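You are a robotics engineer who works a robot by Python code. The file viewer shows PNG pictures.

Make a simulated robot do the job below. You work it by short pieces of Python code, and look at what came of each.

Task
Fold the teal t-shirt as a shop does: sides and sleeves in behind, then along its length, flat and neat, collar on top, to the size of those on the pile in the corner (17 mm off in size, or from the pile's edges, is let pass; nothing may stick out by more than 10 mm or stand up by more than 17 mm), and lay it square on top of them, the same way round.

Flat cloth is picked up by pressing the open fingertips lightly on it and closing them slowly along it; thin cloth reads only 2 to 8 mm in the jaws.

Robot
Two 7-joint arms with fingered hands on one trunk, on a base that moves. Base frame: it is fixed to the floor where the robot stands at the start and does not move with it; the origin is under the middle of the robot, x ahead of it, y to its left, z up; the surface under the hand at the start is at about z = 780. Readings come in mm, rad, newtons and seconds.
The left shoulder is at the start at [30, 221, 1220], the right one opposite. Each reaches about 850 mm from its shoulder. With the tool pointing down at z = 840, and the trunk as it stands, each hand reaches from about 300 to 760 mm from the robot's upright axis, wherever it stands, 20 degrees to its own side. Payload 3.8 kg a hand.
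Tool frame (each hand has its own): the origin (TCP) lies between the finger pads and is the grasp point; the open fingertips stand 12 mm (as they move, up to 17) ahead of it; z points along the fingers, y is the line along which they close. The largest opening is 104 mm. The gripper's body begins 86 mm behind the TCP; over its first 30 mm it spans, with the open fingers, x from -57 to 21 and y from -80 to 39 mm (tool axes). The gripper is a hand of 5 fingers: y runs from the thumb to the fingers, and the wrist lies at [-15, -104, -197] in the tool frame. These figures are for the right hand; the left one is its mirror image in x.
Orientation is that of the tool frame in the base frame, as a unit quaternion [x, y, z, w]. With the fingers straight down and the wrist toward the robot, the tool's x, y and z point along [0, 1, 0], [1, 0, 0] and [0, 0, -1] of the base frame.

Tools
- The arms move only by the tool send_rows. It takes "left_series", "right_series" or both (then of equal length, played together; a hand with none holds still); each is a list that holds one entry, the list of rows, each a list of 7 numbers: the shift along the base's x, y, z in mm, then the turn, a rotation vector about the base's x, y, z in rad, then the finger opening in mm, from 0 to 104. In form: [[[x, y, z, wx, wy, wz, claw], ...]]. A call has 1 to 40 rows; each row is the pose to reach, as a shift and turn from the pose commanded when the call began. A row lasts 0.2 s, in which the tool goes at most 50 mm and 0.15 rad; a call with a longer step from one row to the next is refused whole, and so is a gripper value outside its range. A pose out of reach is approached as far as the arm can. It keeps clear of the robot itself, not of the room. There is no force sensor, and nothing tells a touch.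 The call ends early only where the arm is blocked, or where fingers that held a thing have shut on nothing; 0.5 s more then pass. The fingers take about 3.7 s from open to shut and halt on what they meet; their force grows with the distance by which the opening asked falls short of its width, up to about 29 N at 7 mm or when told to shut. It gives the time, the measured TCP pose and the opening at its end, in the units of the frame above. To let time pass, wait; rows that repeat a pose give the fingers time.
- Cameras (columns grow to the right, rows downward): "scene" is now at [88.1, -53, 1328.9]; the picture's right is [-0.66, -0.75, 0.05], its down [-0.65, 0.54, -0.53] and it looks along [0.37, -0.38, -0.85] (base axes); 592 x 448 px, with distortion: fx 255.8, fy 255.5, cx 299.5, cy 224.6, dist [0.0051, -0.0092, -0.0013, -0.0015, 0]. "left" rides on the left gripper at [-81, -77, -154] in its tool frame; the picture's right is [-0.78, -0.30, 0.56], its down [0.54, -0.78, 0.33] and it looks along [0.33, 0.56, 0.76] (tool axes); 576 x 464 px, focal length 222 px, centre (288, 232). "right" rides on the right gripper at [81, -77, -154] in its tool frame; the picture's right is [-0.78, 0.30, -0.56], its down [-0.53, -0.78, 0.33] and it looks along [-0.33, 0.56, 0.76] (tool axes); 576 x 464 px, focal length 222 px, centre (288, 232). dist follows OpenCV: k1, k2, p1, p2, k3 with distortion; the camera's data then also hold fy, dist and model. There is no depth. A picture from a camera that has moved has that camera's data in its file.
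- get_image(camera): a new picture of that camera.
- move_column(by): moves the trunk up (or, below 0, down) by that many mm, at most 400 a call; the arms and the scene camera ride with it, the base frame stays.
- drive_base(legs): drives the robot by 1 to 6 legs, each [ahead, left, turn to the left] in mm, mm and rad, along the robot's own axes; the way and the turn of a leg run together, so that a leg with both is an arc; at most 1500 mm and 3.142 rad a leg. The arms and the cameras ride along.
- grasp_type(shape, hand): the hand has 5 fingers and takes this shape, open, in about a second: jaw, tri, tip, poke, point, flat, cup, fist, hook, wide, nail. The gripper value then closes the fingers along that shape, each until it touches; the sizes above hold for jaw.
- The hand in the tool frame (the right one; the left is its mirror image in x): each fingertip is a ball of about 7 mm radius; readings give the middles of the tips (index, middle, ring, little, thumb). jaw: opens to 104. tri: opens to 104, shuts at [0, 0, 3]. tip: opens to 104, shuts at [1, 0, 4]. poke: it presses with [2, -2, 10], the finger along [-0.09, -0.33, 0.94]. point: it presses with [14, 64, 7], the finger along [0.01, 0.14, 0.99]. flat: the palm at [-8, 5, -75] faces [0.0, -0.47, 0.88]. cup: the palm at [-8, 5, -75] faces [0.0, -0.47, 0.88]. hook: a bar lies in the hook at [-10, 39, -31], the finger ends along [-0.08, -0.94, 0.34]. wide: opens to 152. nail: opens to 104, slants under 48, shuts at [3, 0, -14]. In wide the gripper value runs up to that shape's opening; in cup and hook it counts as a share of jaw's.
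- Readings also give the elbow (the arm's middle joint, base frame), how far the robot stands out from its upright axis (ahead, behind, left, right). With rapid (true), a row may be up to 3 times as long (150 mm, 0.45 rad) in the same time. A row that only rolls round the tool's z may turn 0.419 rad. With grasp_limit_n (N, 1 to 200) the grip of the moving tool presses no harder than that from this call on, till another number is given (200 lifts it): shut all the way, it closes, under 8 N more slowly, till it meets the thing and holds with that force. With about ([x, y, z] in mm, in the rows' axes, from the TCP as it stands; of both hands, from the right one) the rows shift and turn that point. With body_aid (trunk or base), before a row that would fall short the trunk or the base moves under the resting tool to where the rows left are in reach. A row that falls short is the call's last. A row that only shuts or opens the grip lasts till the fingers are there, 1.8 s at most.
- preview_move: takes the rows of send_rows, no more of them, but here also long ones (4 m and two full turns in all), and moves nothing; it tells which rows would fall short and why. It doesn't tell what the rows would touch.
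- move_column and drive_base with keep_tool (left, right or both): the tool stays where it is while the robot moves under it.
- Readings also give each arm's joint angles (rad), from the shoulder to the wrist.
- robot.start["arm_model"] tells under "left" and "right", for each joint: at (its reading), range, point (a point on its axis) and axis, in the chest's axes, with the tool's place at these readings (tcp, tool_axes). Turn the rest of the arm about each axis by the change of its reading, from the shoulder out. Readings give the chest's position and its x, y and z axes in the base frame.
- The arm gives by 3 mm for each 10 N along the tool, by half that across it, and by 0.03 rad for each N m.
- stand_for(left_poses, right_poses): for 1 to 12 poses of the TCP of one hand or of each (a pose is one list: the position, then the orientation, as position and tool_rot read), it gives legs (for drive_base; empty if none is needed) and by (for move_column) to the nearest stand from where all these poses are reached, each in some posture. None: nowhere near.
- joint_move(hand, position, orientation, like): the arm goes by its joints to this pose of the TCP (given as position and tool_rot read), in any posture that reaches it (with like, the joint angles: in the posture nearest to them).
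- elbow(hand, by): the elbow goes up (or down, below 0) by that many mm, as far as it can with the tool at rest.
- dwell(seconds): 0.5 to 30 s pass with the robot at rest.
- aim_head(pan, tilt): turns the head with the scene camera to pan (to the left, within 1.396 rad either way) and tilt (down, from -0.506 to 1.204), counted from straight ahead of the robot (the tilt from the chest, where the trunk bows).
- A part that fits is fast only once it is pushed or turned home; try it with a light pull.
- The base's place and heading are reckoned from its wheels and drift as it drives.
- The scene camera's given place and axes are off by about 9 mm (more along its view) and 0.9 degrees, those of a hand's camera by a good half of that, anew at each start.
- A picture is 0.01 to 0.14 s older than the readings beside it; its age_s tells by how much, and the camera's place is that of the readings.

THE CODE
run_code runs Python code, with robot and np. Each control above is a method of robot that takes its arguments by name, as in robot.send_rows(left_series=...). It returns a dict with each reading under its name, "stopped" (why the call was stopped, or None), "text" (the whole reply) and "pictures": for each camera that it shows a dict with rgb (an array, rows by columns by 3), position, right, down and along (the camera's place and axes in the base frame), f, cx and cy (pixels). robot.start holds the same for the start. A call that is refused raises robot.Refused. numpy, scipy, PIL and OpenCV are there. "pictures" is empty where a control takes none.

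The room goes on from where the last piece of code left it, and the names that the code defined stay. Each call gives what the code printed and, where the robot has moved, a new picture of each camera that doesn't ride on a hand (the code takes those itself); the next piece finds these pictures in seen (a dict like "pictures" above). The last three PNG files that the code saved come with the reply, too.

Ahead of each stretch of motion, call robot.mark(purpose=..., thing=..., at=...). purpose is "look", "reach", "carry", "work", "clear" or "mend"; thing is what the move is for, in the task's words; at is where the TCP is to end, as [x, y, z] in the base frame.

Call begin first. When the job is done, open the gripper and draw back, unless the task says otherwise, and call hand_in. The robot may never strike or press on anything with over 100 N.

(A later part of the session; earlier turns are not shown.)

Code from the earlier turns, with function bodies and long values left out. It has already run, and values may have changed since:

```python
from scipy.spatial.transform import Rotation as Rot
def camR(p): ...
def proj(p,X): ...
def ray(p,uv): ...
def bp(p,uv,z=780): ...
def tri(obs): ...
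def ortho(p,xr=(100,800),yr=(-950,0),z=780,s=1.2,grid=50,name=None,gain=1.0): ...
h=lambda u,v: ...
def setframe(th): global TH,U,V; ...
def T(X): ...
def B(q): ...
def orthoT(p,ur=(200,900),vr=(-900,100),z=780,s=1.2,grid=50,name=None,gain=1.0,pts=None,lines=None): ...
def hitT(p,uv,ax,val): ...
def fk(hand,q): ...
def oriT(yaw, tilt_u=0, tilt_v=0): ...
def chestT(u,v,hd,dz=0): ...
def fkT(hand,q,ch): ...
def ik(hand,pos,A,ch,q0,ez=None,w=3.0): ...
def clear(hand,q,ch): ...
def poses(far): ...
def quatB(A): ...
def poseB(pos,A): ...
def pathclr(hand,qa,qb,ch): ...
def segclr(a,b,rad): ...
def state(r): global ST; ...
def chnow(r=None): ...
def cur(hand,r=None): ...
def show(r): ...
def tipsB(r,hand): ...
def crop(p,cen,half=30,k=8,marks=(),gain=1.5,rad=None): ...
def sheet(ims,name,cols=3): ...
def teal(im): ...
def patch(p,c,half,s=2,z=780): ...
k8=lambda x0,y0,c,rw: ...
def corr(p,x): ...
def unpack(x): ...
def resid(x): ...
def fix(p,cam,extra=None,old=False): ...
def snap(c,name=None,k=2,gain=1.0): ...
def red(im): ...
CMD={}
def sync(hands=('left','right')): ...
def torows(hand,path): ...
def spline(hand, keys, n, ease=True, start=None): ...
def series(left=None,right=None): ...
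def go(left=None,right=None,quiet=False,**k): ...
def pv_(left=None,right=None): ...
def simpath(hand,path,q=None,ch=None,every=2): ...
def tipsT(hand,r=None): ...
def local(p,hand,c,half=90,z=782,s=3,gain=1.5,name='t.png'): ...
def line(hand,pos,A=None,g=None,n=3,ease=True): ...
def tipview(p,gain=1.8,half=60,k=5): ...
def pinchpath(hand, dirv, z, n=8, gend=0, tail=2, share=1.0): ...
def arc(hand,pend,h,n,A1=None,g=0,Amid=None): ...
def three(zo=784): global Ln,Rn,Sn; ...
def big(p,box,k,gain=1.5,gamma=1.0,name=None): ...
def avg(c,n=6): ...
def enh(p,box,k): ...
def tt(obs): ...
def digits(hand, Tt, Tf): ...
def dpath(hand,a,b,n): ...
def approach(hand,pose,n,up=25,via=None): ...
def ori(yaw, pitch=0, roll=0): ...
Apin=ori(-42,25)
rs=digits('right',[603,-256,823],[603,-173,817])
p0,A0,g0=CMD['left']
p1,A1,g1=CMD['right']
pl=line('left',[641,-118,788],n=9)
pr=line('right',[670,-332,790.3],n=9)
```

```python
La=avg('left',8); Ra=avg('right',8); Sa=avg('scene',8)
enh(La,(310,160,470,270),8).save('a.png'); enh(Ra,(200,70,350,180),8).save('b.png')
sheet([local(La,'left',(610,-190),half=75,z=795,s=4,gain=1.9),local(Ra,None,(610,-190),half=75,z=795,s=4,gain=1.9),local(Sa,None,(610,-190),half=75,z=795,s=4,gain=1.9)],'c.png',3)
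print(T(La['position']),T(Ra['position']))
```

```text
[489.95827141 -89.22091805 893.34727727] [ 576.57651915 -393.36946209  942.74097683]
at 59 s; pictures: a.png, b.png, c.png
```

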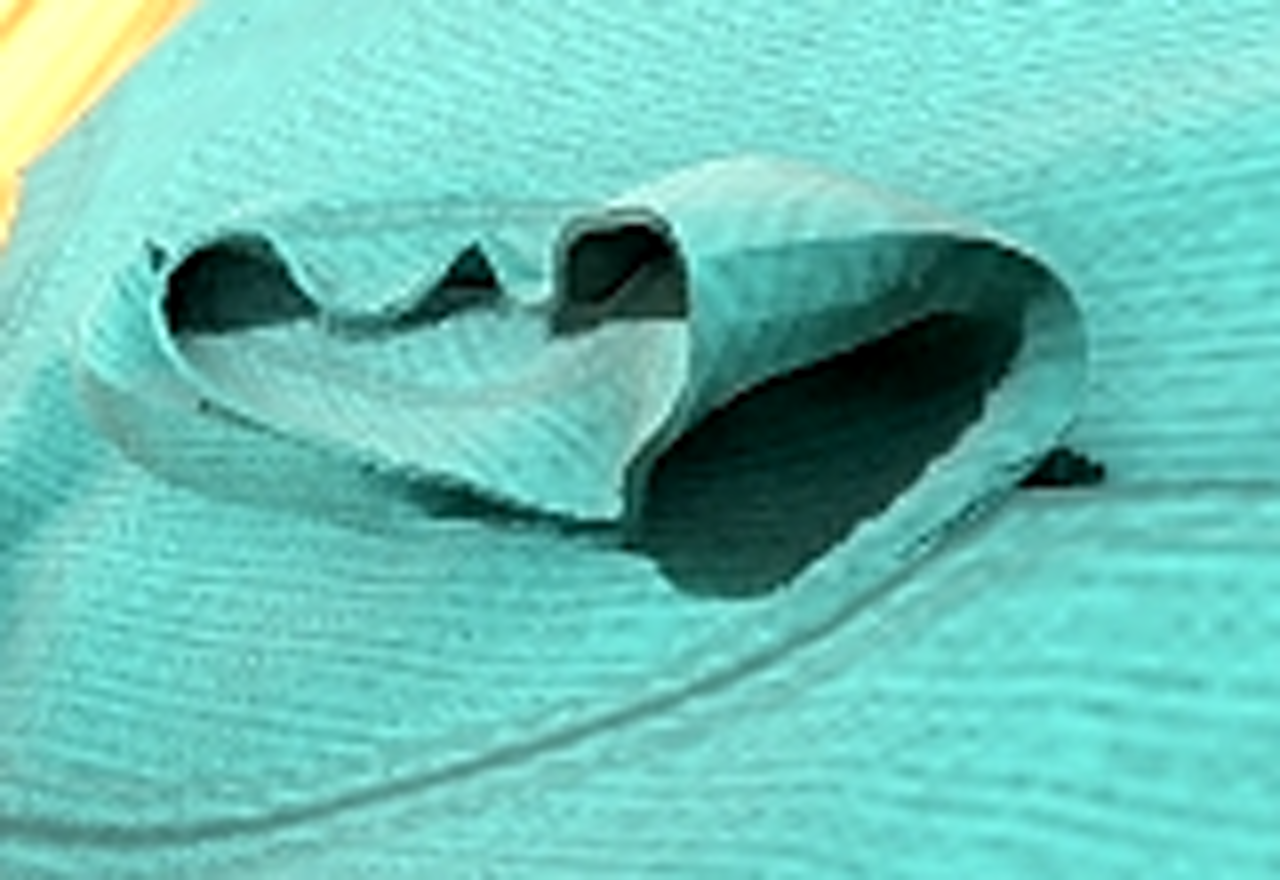

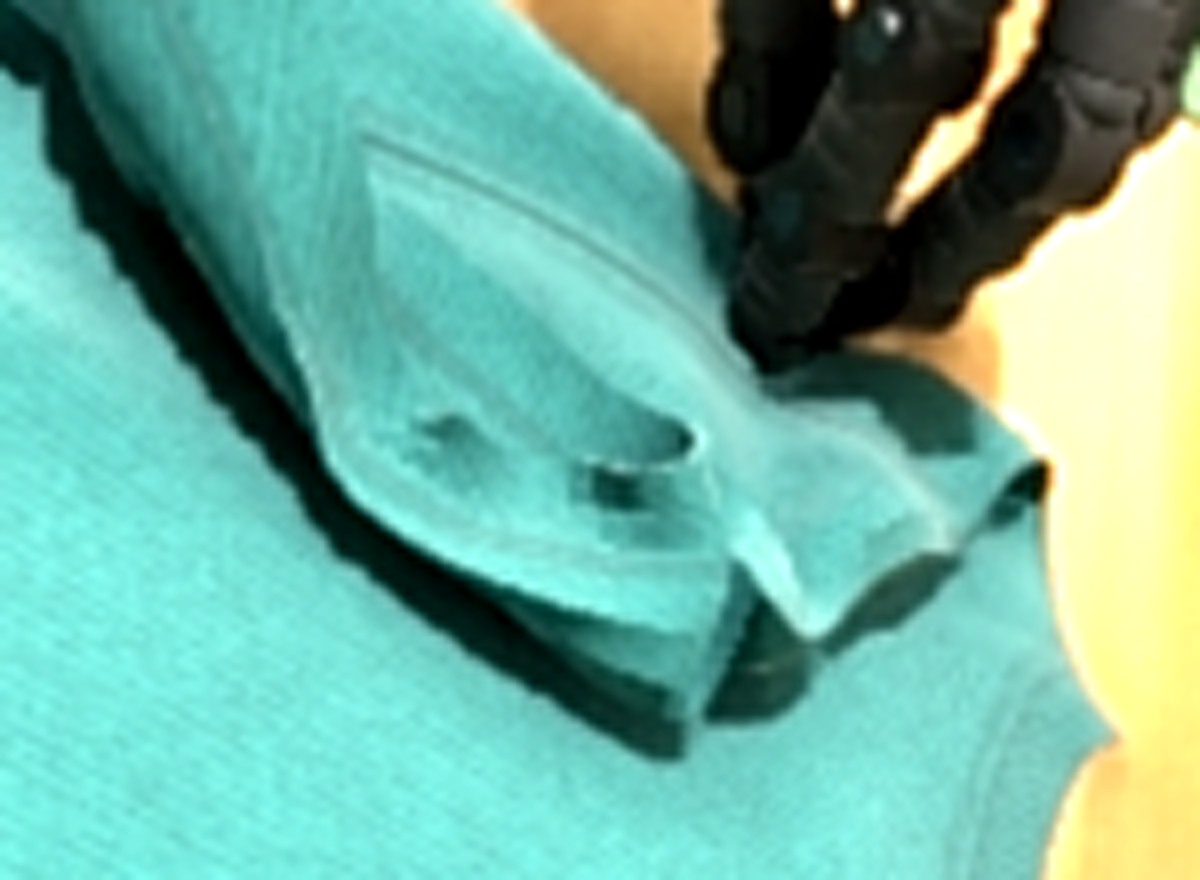

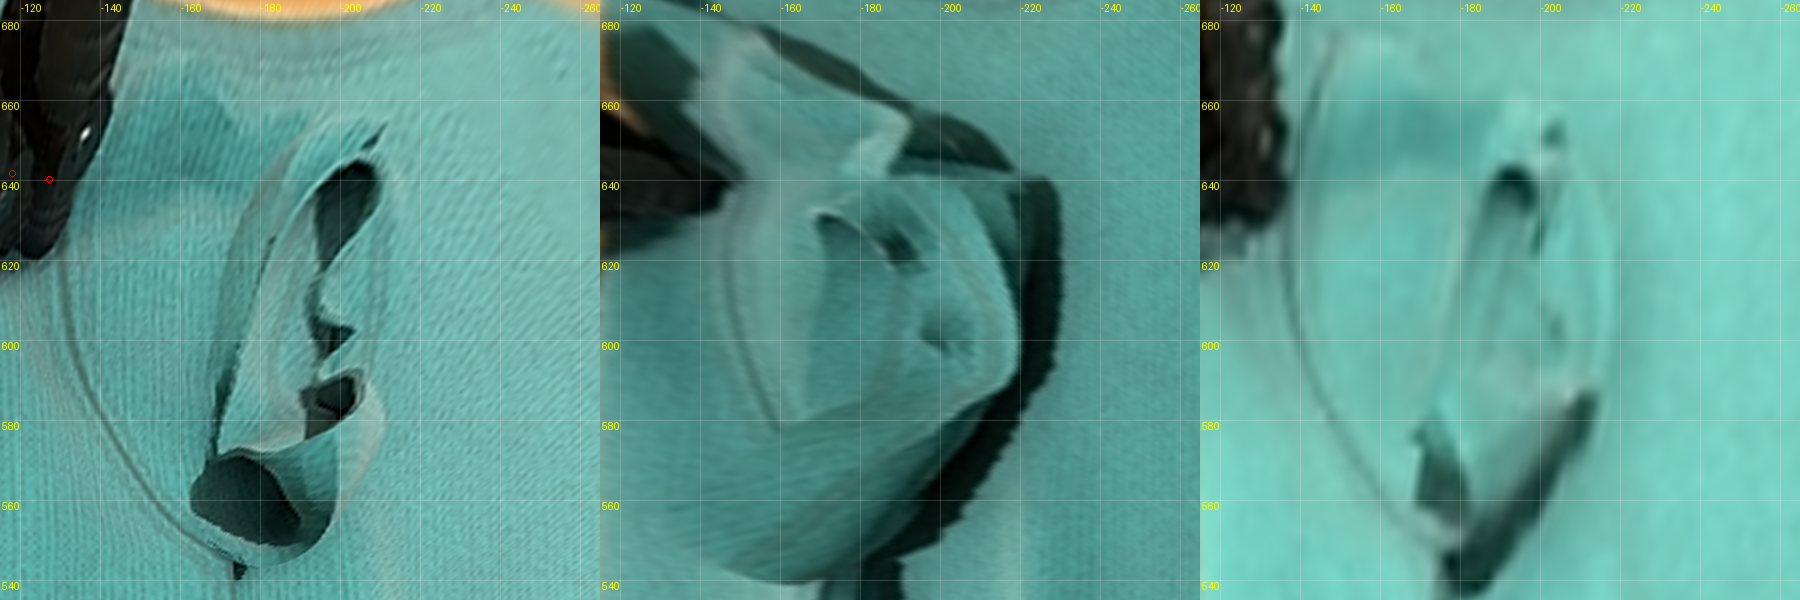

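```python
robot.mark(purpose='mend',thing='teal t-shirt, stroke the left sleeve flat',at=B(np.array([575,-308,797.])).tolist())
yv=np.array([np.cos(np.radians(73)),np.sin(np.radians(73)),0])
def strokepose(hand,F,yv,gap=84,rise=8):
    F=np.array(F,float); return digits(hand,F-yv*gap+[0,0,rise],F)
rs=strokepose('right',[602,-164,800],yv)
p1,A1,g1=CMD['right']
pr=spline('right',[(0.22,p1+[-4,2,30],A1,0),(0.5,[620,-262,848],oriT(76),36),(0.78,rs[0]+[0,-2,36],rs[1],rs[2]),(1,rs[0],rs[1],rs[2])],15,ease=False)
pv_(None,pr)
r=go(None,pr,quiet=True)
three(); print(tipsT('right').round(1))
```

```text
every row is in reach
right fingertips at the last pose, as now bent (base frame): [[481.0, -387.0, 803.0], [495.0, -401.0, 806.0], [507.0, -410.0, 808.0], [521.0, -417.0, 819.0], [487.0, -392.0, 807.0]]
    right err [-0.1 -0.3  0.6] [ 0.1 -0.1 -0. ] tips [5.8, 42.2, 4.7] [-10.5, 41.7, 3.7] [-0.6, -43.0, 3.4] open 68.8
[[ 596.3 -162.6  799.8]
 [ 611.8 -167.8  800.9]
 [ 629.6 -170.9  804.5]
 [ 644.6 -173.9  817.4]
 [ 577.6 -245.5  808.6]]
at 63 s; pictures: scene, a.png, c.png
```

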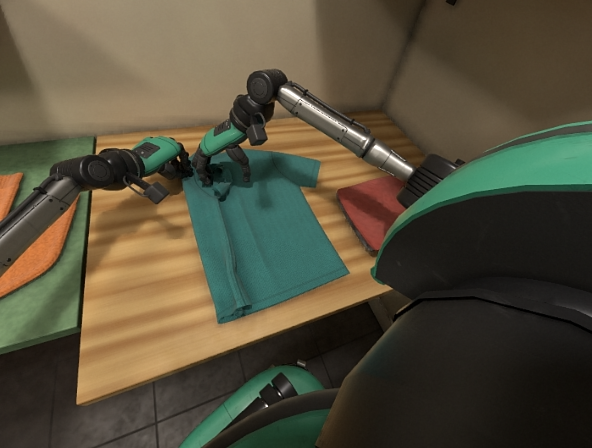

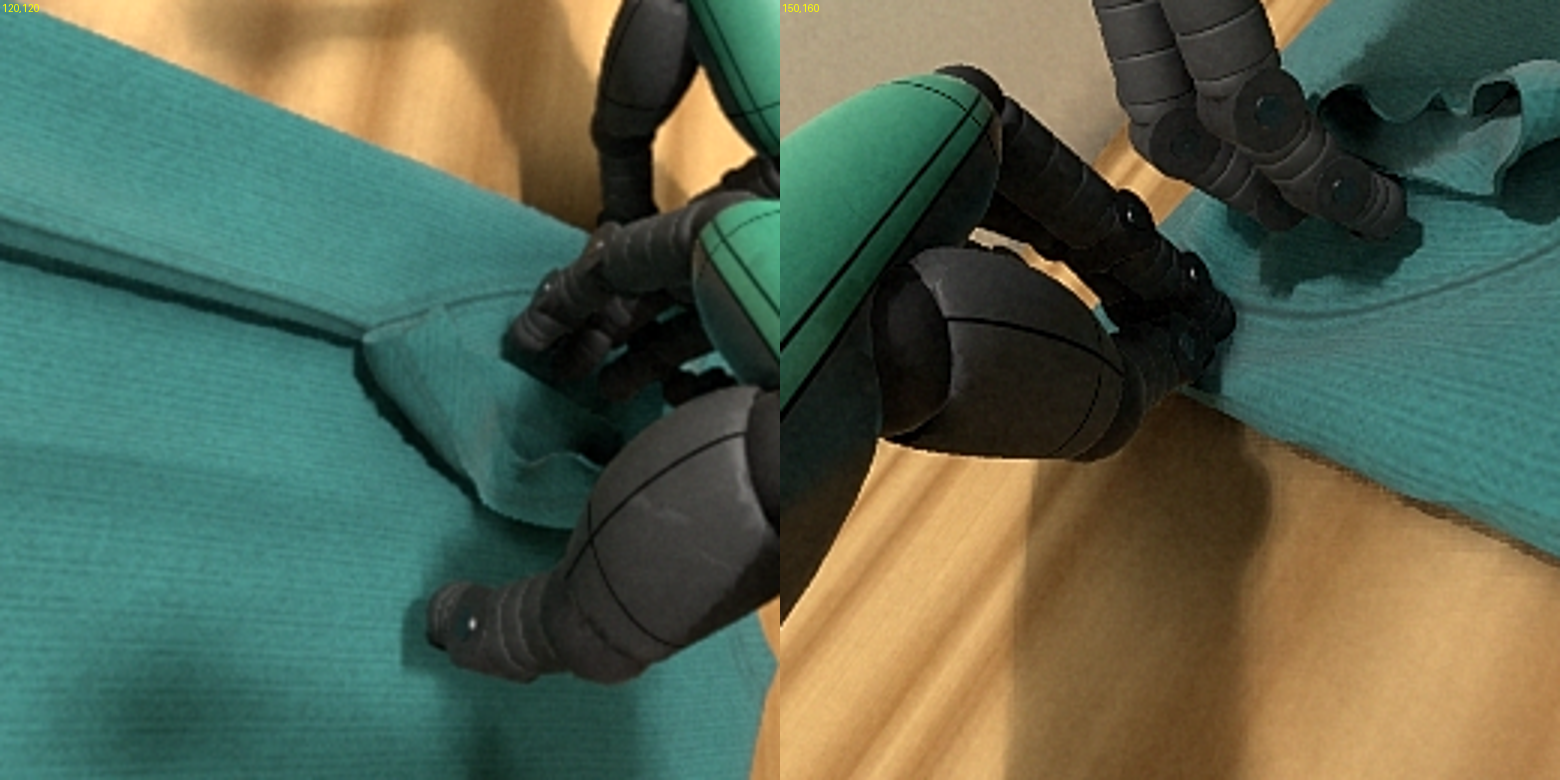

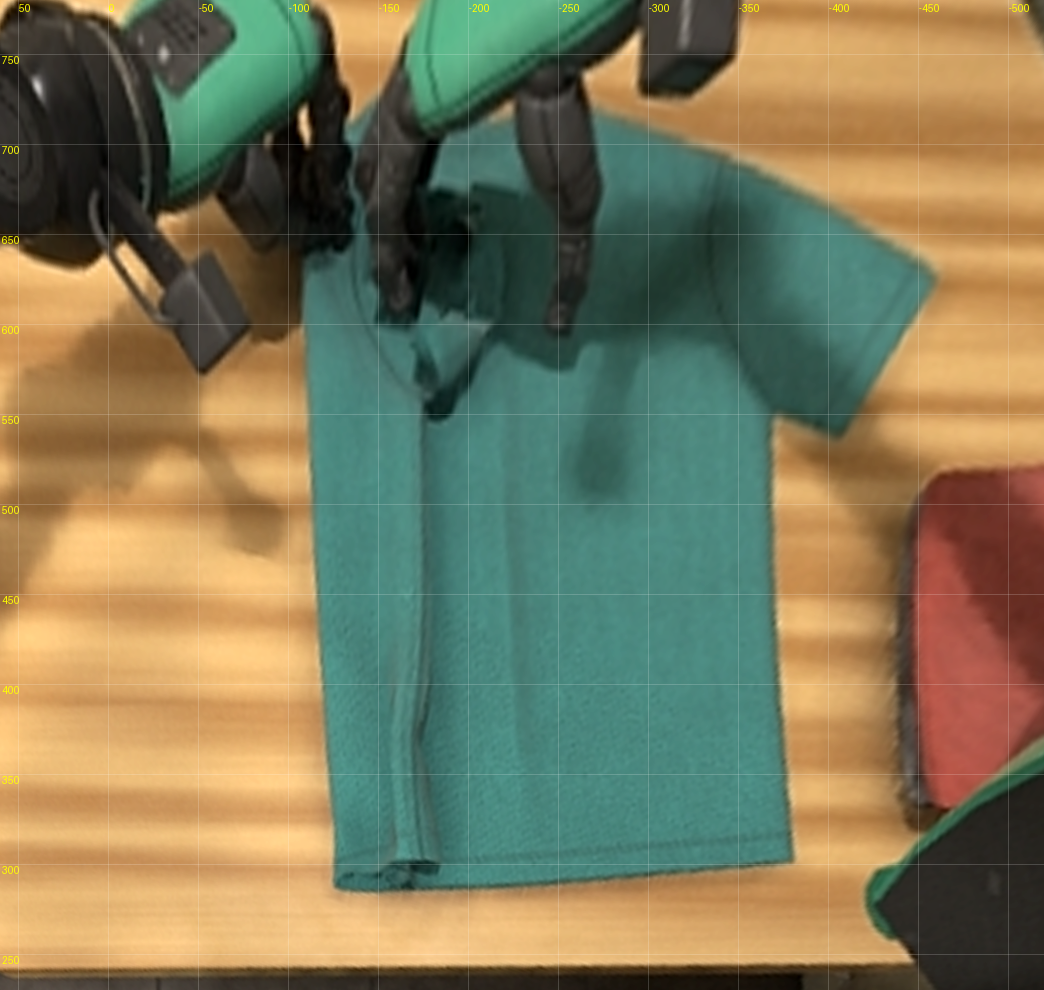

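```python
F0=np.array([602,-164,789.8]); dv=np.array([-0.12,-0.993,0])
pr=[strokepose('right',F0+[0,0,3],yv),strokepose('right',F0,yv)]
pr+=[strokepose('right',F0+dv*d,yv) for d in np.linspace(7,108,13)]
pr+=[strokepose('right',F0+dv*d+[0,0,z],yv) for d,z in ((116,8),(121,22),(124,36))]
r=go(None,pr,quiet=True)
three(); print(tipsT('right').round(1))
La=avg('left',6); enh(La,(290,120,490,280),6).save('b.png')
```

```text
right err [-0.1  0.1 -0.2] [ 0.1  0.2 -0. ] tips [5.8, 42.2, 4.7] [-10.5, 41.7, 3.7] [-0.6, -43.0, 3.4] open 68.7
[[ 581.5 -285.4  824.8]
 [ 597.  -290.6  825.7]
 [ 614.3 -293.8  827.4]
 [ 629.9 -296.7  842. ]
 [ 562.8 -368.3  833.7]]
at 67 s; pictures: scene, a.png, c.png, b.png
```

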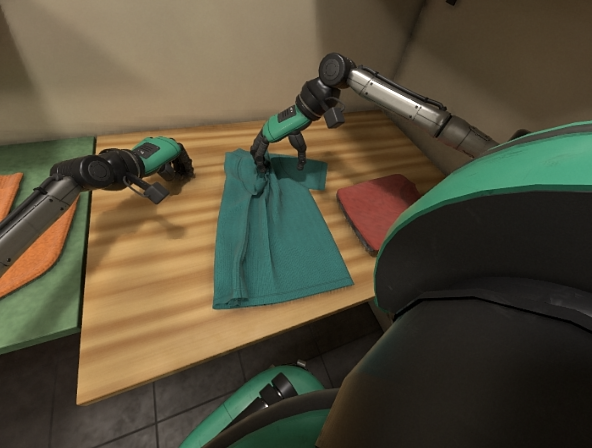

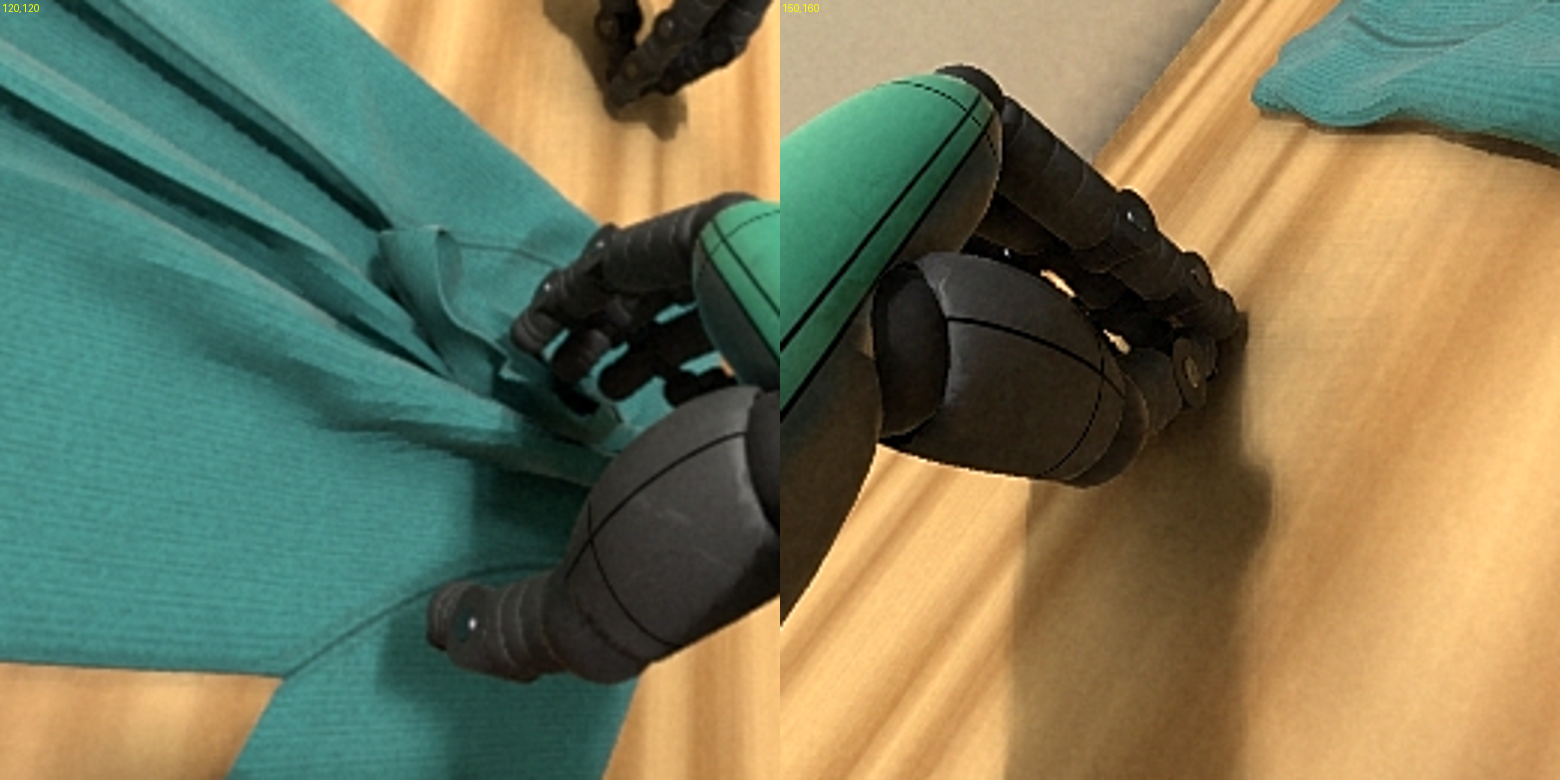

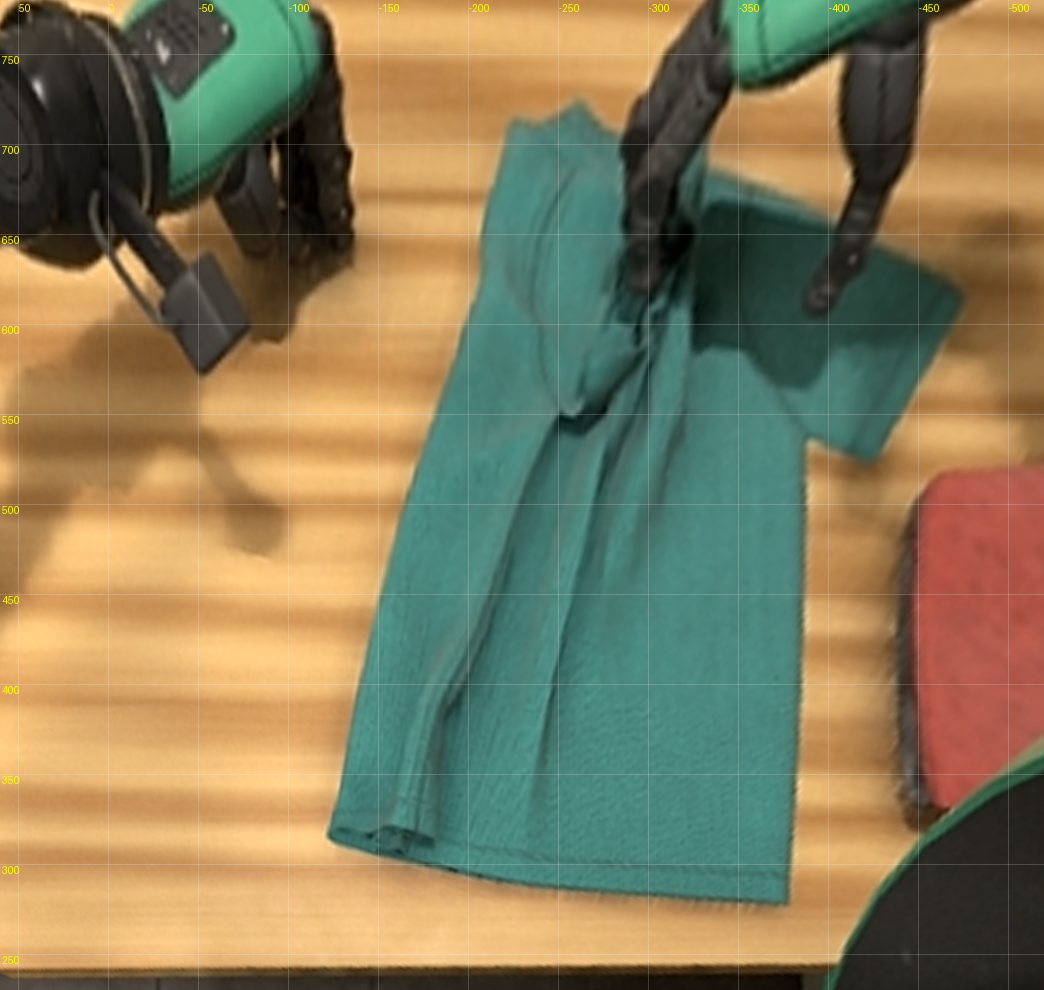

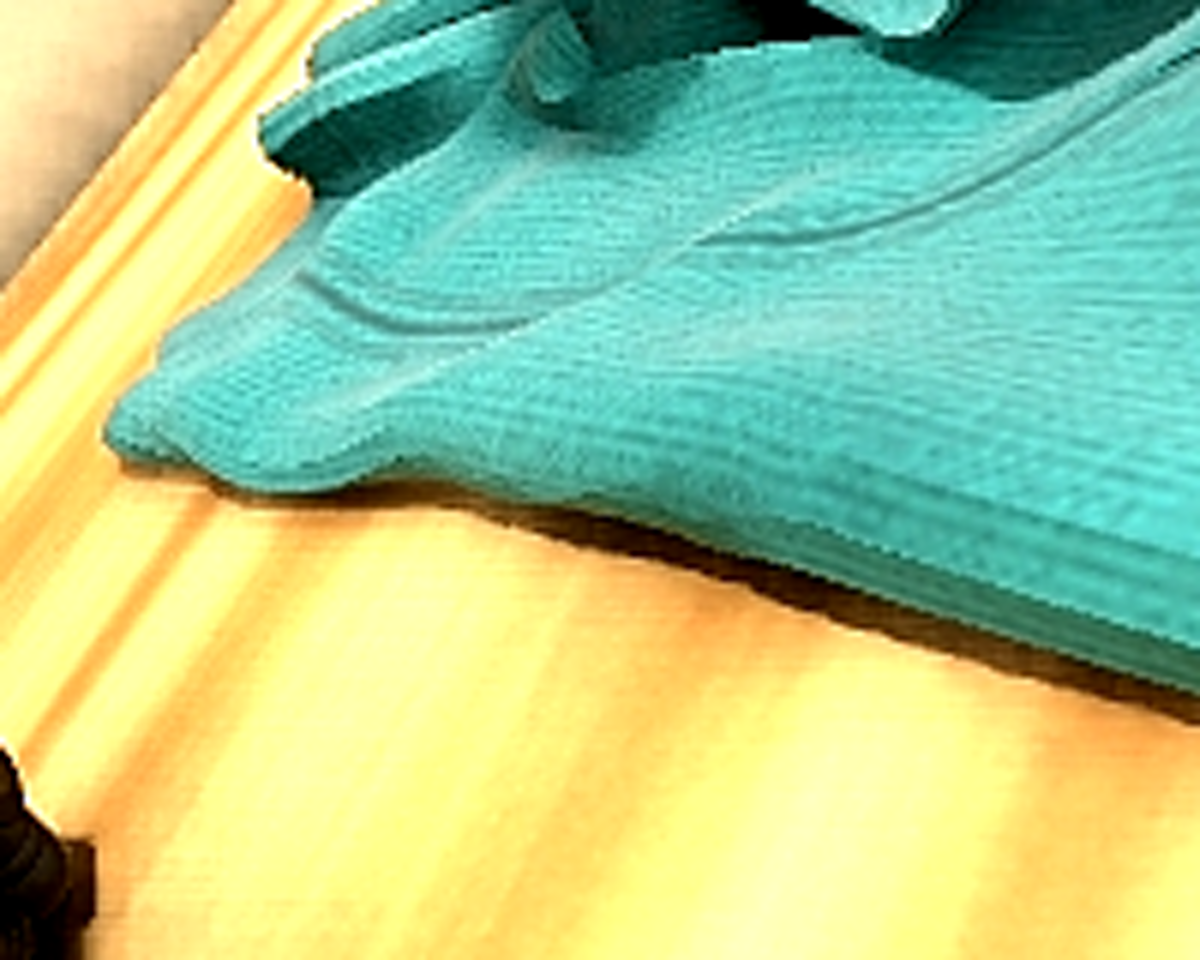

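```python
robot.mark(purpose='mend',thing='teal t-shirt, draw the bunch flat',at=B(np.array([642,-135,788.])).tolist())
Apin=ori(-46,25)
p0,A0,g0=CMD['left']; p1,A1,g1=CMD['right']
pl=spline('left',[(0.3,p0+[-2,-12,28],A0,0),(0.75,[635,-222,828],Apin,0),(1,[636,-229,788.5],Apin,0)],14)
pr=spline('right',[(0.3,[600,-350,850],oriT(76,-2),45),(0.8,[638,-368,830],oriT(80),0),(1,[640,-368,789],oriT(80),0)],14,ease=False)
pv_(pl,pr)
r=go(pl,pr,quiet=True)
three(); print(tipsT('left').round(1),tipsT('right').round(1))
```

```text
every row is in reach
left fingertips at the last pose, as now bent (base frame): [[515.0, -441.0, 787.0], [532.0, -432.0, 786.0], [545.0, -426.0, 790.0], [558.0, -416.0, 802.0], [518.0, -429.0, 787.0]]
right fingertips at the last pose, as now bent (base frame): [[491.0, -525.0, 785.0], [506.0, -534.0, 785.0], [521.0, -541.0, 788.0], [535.0, -548.0, 802.0], [454.0, -602.0, 786.0]]
    left err [-0.8 -0.1  1.7] [-0.2 -0.2  0.1] tips [-7.3, 3.2, 4.3] [11.1, 2.2, 4.3] [2.4, 0.5, 0.0] open 0.0
    right err [0.2 0.3 3. ] [ 0.  -0.2 -0. ] tips [6.5, 4.3, 3.6] [-11.5, 0.8, 2.8] [-1.0, -2.3, 0.9] open 0.0
[[ 633.2 -237.6  787.7]
 [ 645.8 -224.1  787.3]
 [ 656.1 -210.9  790. ]
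 [ 663.8 -197.6  802.7]
 [ 637.2 -227.7  790.4]] [[ 634.5 -362.4  788.4]
 [ 651.7 -368.9  789.2]
 [ 668.  -371.   792.8]
 [ 682.3 -370.3  804. ]
 [ 640.8 -370.2  791.1]]
at 71 s; pictures: scene, a.png, c.png
```

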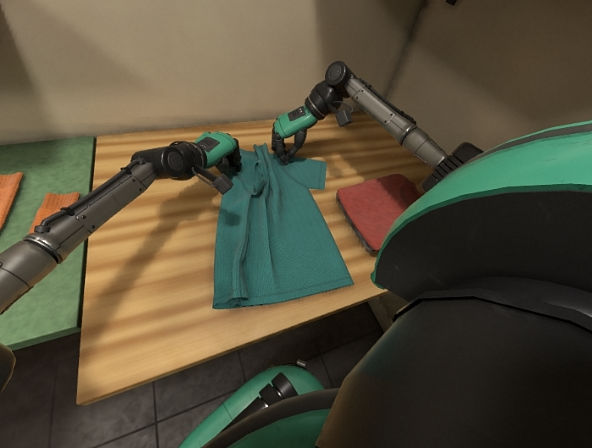

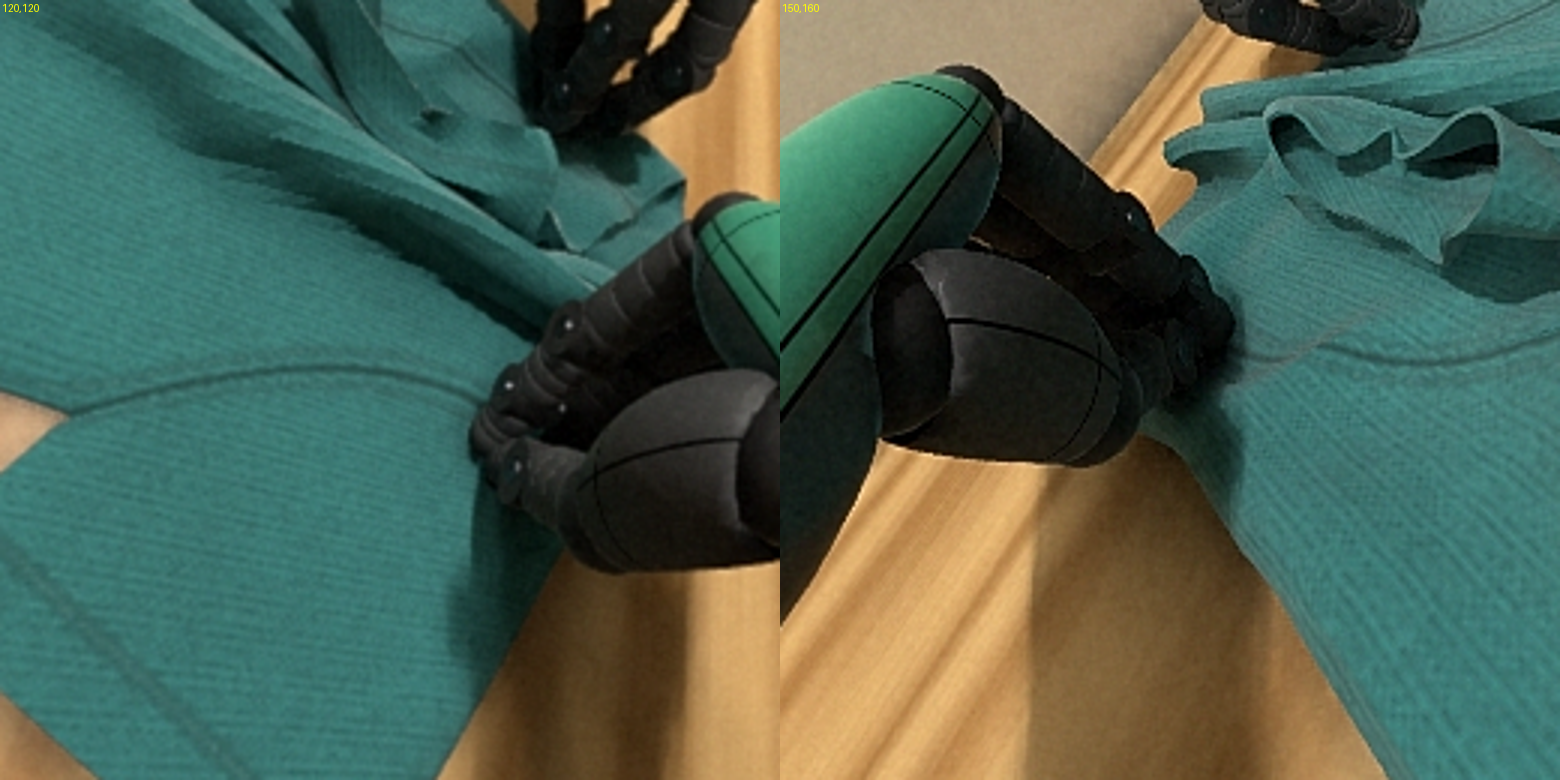

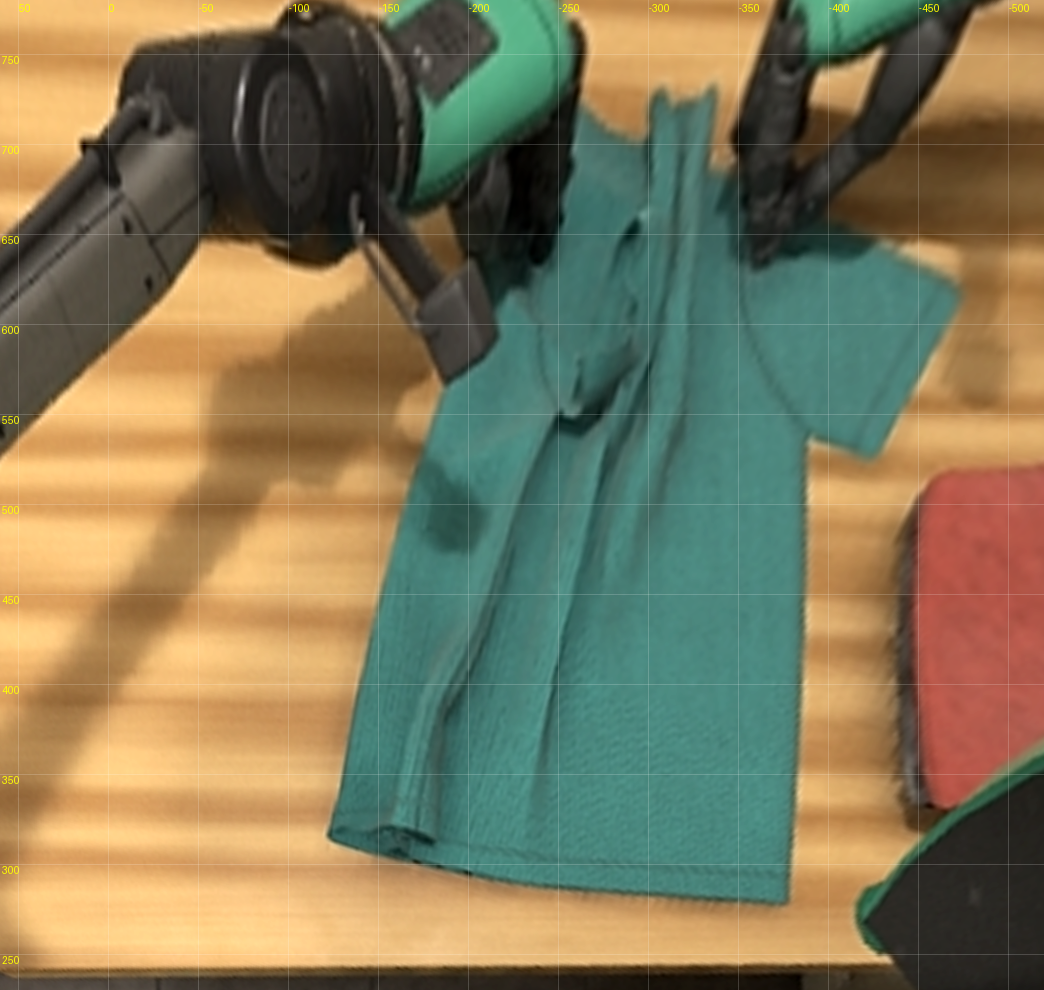

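```python
pl=line('left',[641,-140,787.8],n=12); pr=line('right',[646,-363,789],n=12)
r=go(pl,pr,quiet=True)
three(); print(tipsT('left').round(1),tipsT('right').round(1))
La=avg('left',6); enh(La,(290,130,490,290),6).save('b.png')
```

```text
left err [-0.8 -0.9  2.1] [-0.2 -0.2  0.1] tips [-7.6, 0.9, 3.9] [13.3, 2.2, 3.9] [2.0, 3.7, -0.8] open 0.0
    right err [ 0.1 -0.3  2.9] [ 0.  -0.1 -0. ] tips [7.2, 2.1, 3.8] [-11.0, 0.1, 2.9] [-0.9, 3.5, 0.1] open 0.0
[[ 636.5 -148.   786.8]
 [ 652.3 -134.3  787.3]
 [ 660.7 -122.6  789. ]
 [ 668.5 -109.   802.1]
 [ 643.7 -141.7  792.2]] [[ 639.4 -360.   788.1]
 [ 657.  -365.1  789. ]
 [ 674.3 -368.9  791.7]
 [ 687.4 -369.2  804. ]
 [ 647.6 -360.   791.8]]
at 77 s; pictures: scene, a.png, c.png, b.png
```

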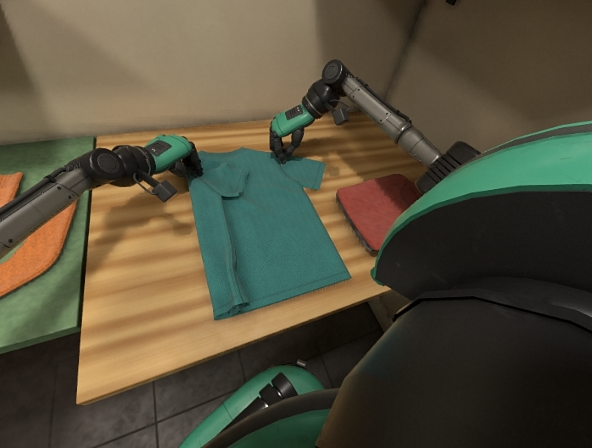

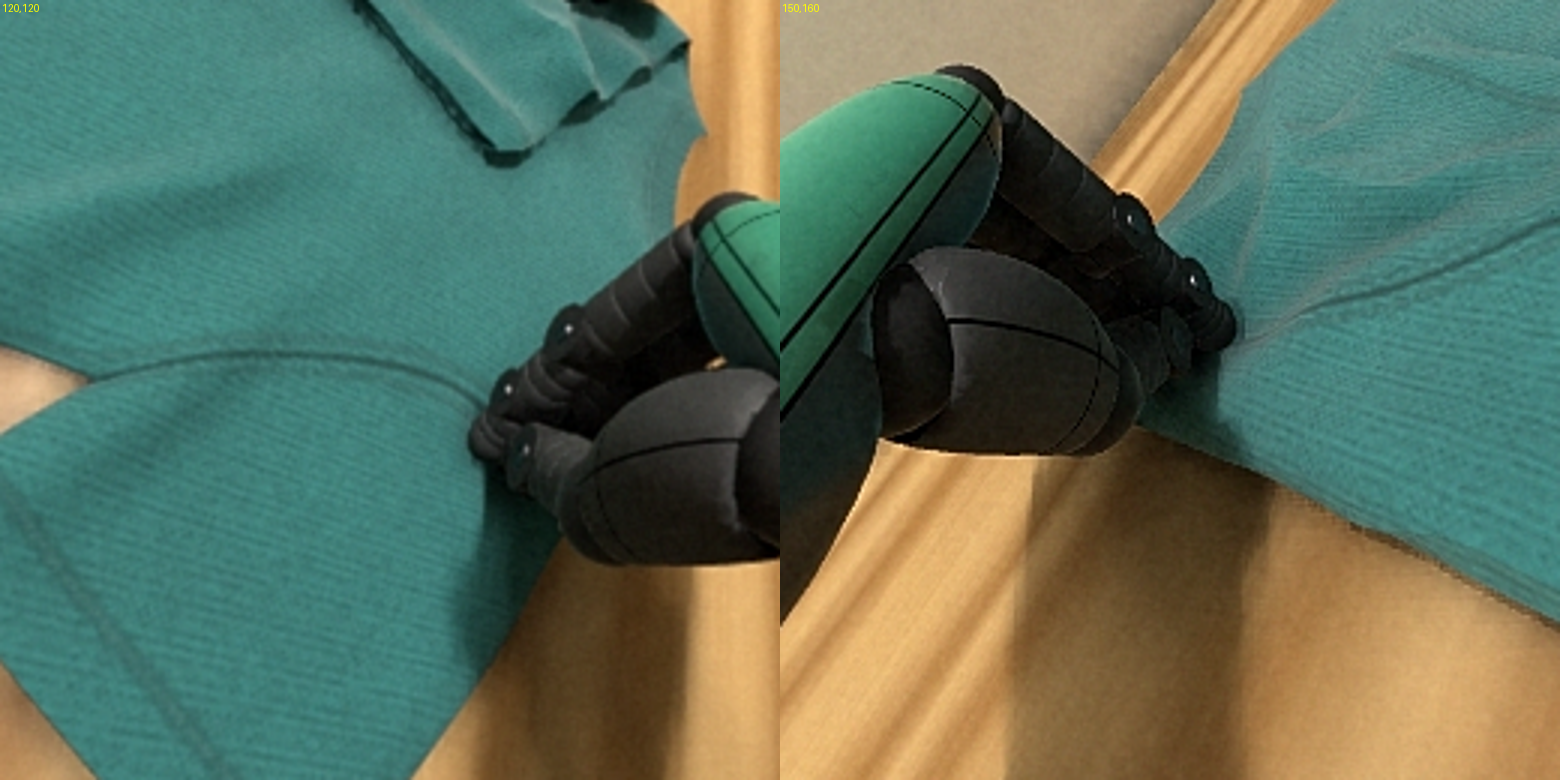

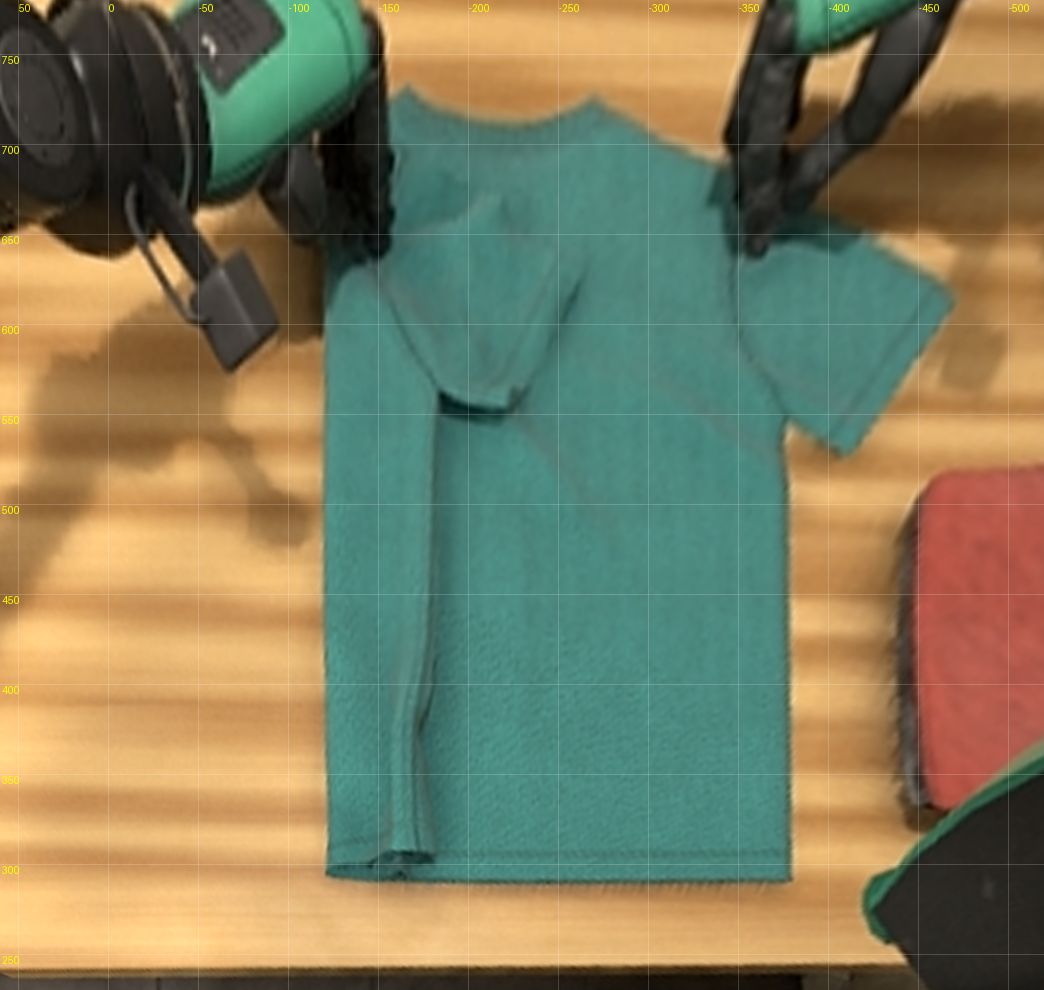

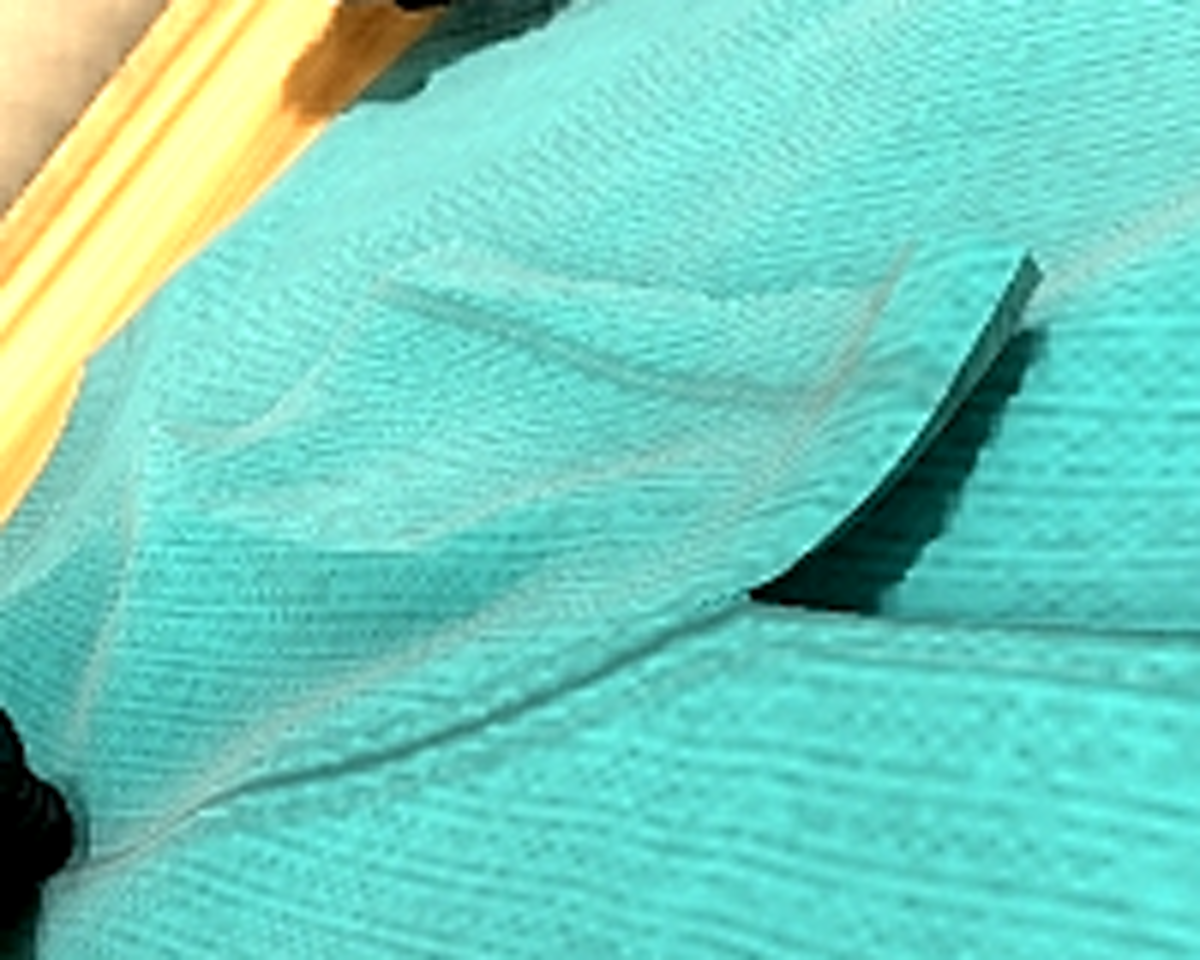

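```python
robot.mark(purpose='reach',thing='teal t-shirt, right sleeve and hem corner',at=B(np.array([593,-430,790.])).tolist())
p0,A0,g0=CMD['left']; p1,A1,g1=CMD['right']
pl=spline('left',[(0.17,p0+[-3,-1,32],A0,0),(0.55,[450,-235,855],ori(-68,12),16),(0.85,[318,-345,838],oriT(-88),27),(1,[304,-357,820],oriT(-90),27)],17)
pr=spline('right',[(0.25,p1+[-2,-2,30],A1,0),(0.7,[600,-422,832],oriT(64),27),(1,[593,-430,820],oriT(62),27)],17)
pv_(pl,pr); simpath('left',pl,every=4); simpath('right',pr,every=4)
```

```text
every row is in reach
left fingertips at the last pose, as now bent (base frame): [[156.0, -438.0, 816.0], [175.0, -446.0, 816.0], [189.0, -449.0, 819.0], [202.0, -456.0, 832.0], [164.0, -444.0, 821.0]]
right fingertips at the last pose, as now bent (base frame): [[407.0, -600.0, 816.0], [417.0, -615.0, 817.0], [429.0, -628.0, 820.0], [440.0, -637.0, 832.0], [413.0, -606.0, 820.0]]
3 [ 1.37  0.02 -1.44  0.98  1.64 -0.43 -0.52] 0.0 elbow [ 245.  161. 1007.] wrist [527.  -2. 959.] clr 398
7 [ 1.51  0.14 -1.58  1.49  1.45 -0.61 -0.15] 0.0 elbow [ 245.  197. 1043.] wrist [ 442.  -66. 1016.] clr 323
11 [ 1.59 -0.14 -1.67  1.63  1.39 -0.79  0.01] 0.0 elbow [ 268.  121. 1063.] wrist [ 344. -198. 1036.] clr 245
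15 [ 1.56 -0.3  -1.71  1.53  1.44 -0.84 -0.08] 0.0 elbow [ 268.   72. 1057.] wrist [ 319. -252. 1022.] clr 216
3 [ 0.73  1.03 -0.33  1.24  1.64 -1.42 -1.18] 0.0 elbow [ 317. -520.  992.] wrist [ 641. -470. 1012.] clr 96
7 [ 0.5   1.18 -0.2   1.41  1.73 -1.3  -1.05] 0.0 elbow [ 284. -556. 1011.] wrist [ 608. -494. 1025.] clr 91
11 [ 0.01  1.27  0.21  1.56  1.78 -1.18 -0.93] 0.0 elbow [ 242. -585. 1028.] wrist [ 565. -524. 1029.] clr 88
15 [-0.06  1.24  0.28  1.57  1.75 -1.17 -0.93] 0.0 elbow [ 233. -586. 1021.] wrist [ 558. -529. 1019.] clr 92
at 77 s; pictures: scene
```

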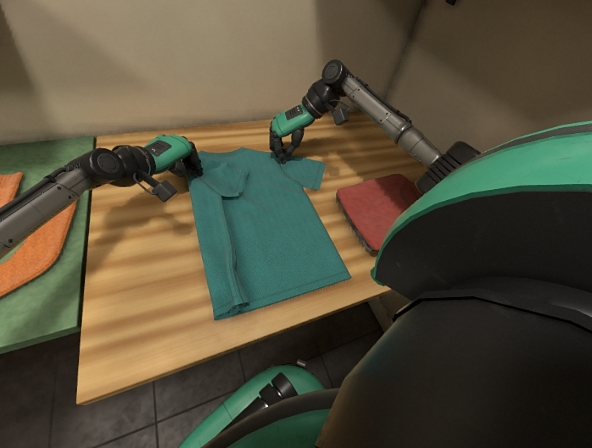

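```python
r=go(pl[:4],pr[:4],quiet=True)
S20=avg('scene',3); orthoT(S20,name='b.png',gain=1.25,ur=(230,780),vr=(-520,60),s=1.8,z=782)
m0=teal(orthoT(Sn,ur=(280,600),vr=(-480,-100),s=0.5,z=782))>0.5; m1=teal(orthoT(S20,ur=(280,600),vr=(-480,-100),s=0.5,z=782))>0.5
ch_=(m0^m1).mean(); print('changed',ch_)
if ch_<0.06:
    r=go(pl[4:],pr[4:])
    Rn=avg('right',3);Ln=avg('left',3)
    sheet([local(Rn,'right',(590,-420)),local(Ln,'left',(320,-340))],'a.png',2)
    print(tipsT('left').round(1),tipsT('right').round(1))
```

```text
left err [-0.6 -0.6  0.6] [-0.  -0.1  0.1] tips [-8.0, 2.5, 4.8] [12.4, 4.5, 4.8] [2.5, 3.0, -1.2] open 0.0
    right err [ 0.6 -0.9  0.1] [ 0.  -0.1 -0. ] tips [8.3, 4.4, 4.4] [-11.3, 0.9, 2.5] [-1.7, 2.1, 0.5] open 0.0
changed 0.004046052631578948
Traceback (most recent call last):
  File "code52", line 7, in <module>
    r=go(pl[4:],pr[4:])
  File "code18", line 31, in go
    r=robot.send_rows(**series(left,right),**k); state(r)
Refused: row 4 steps farther than a row can; nothing moved
at 80 s; pictures: scene, b.png
```

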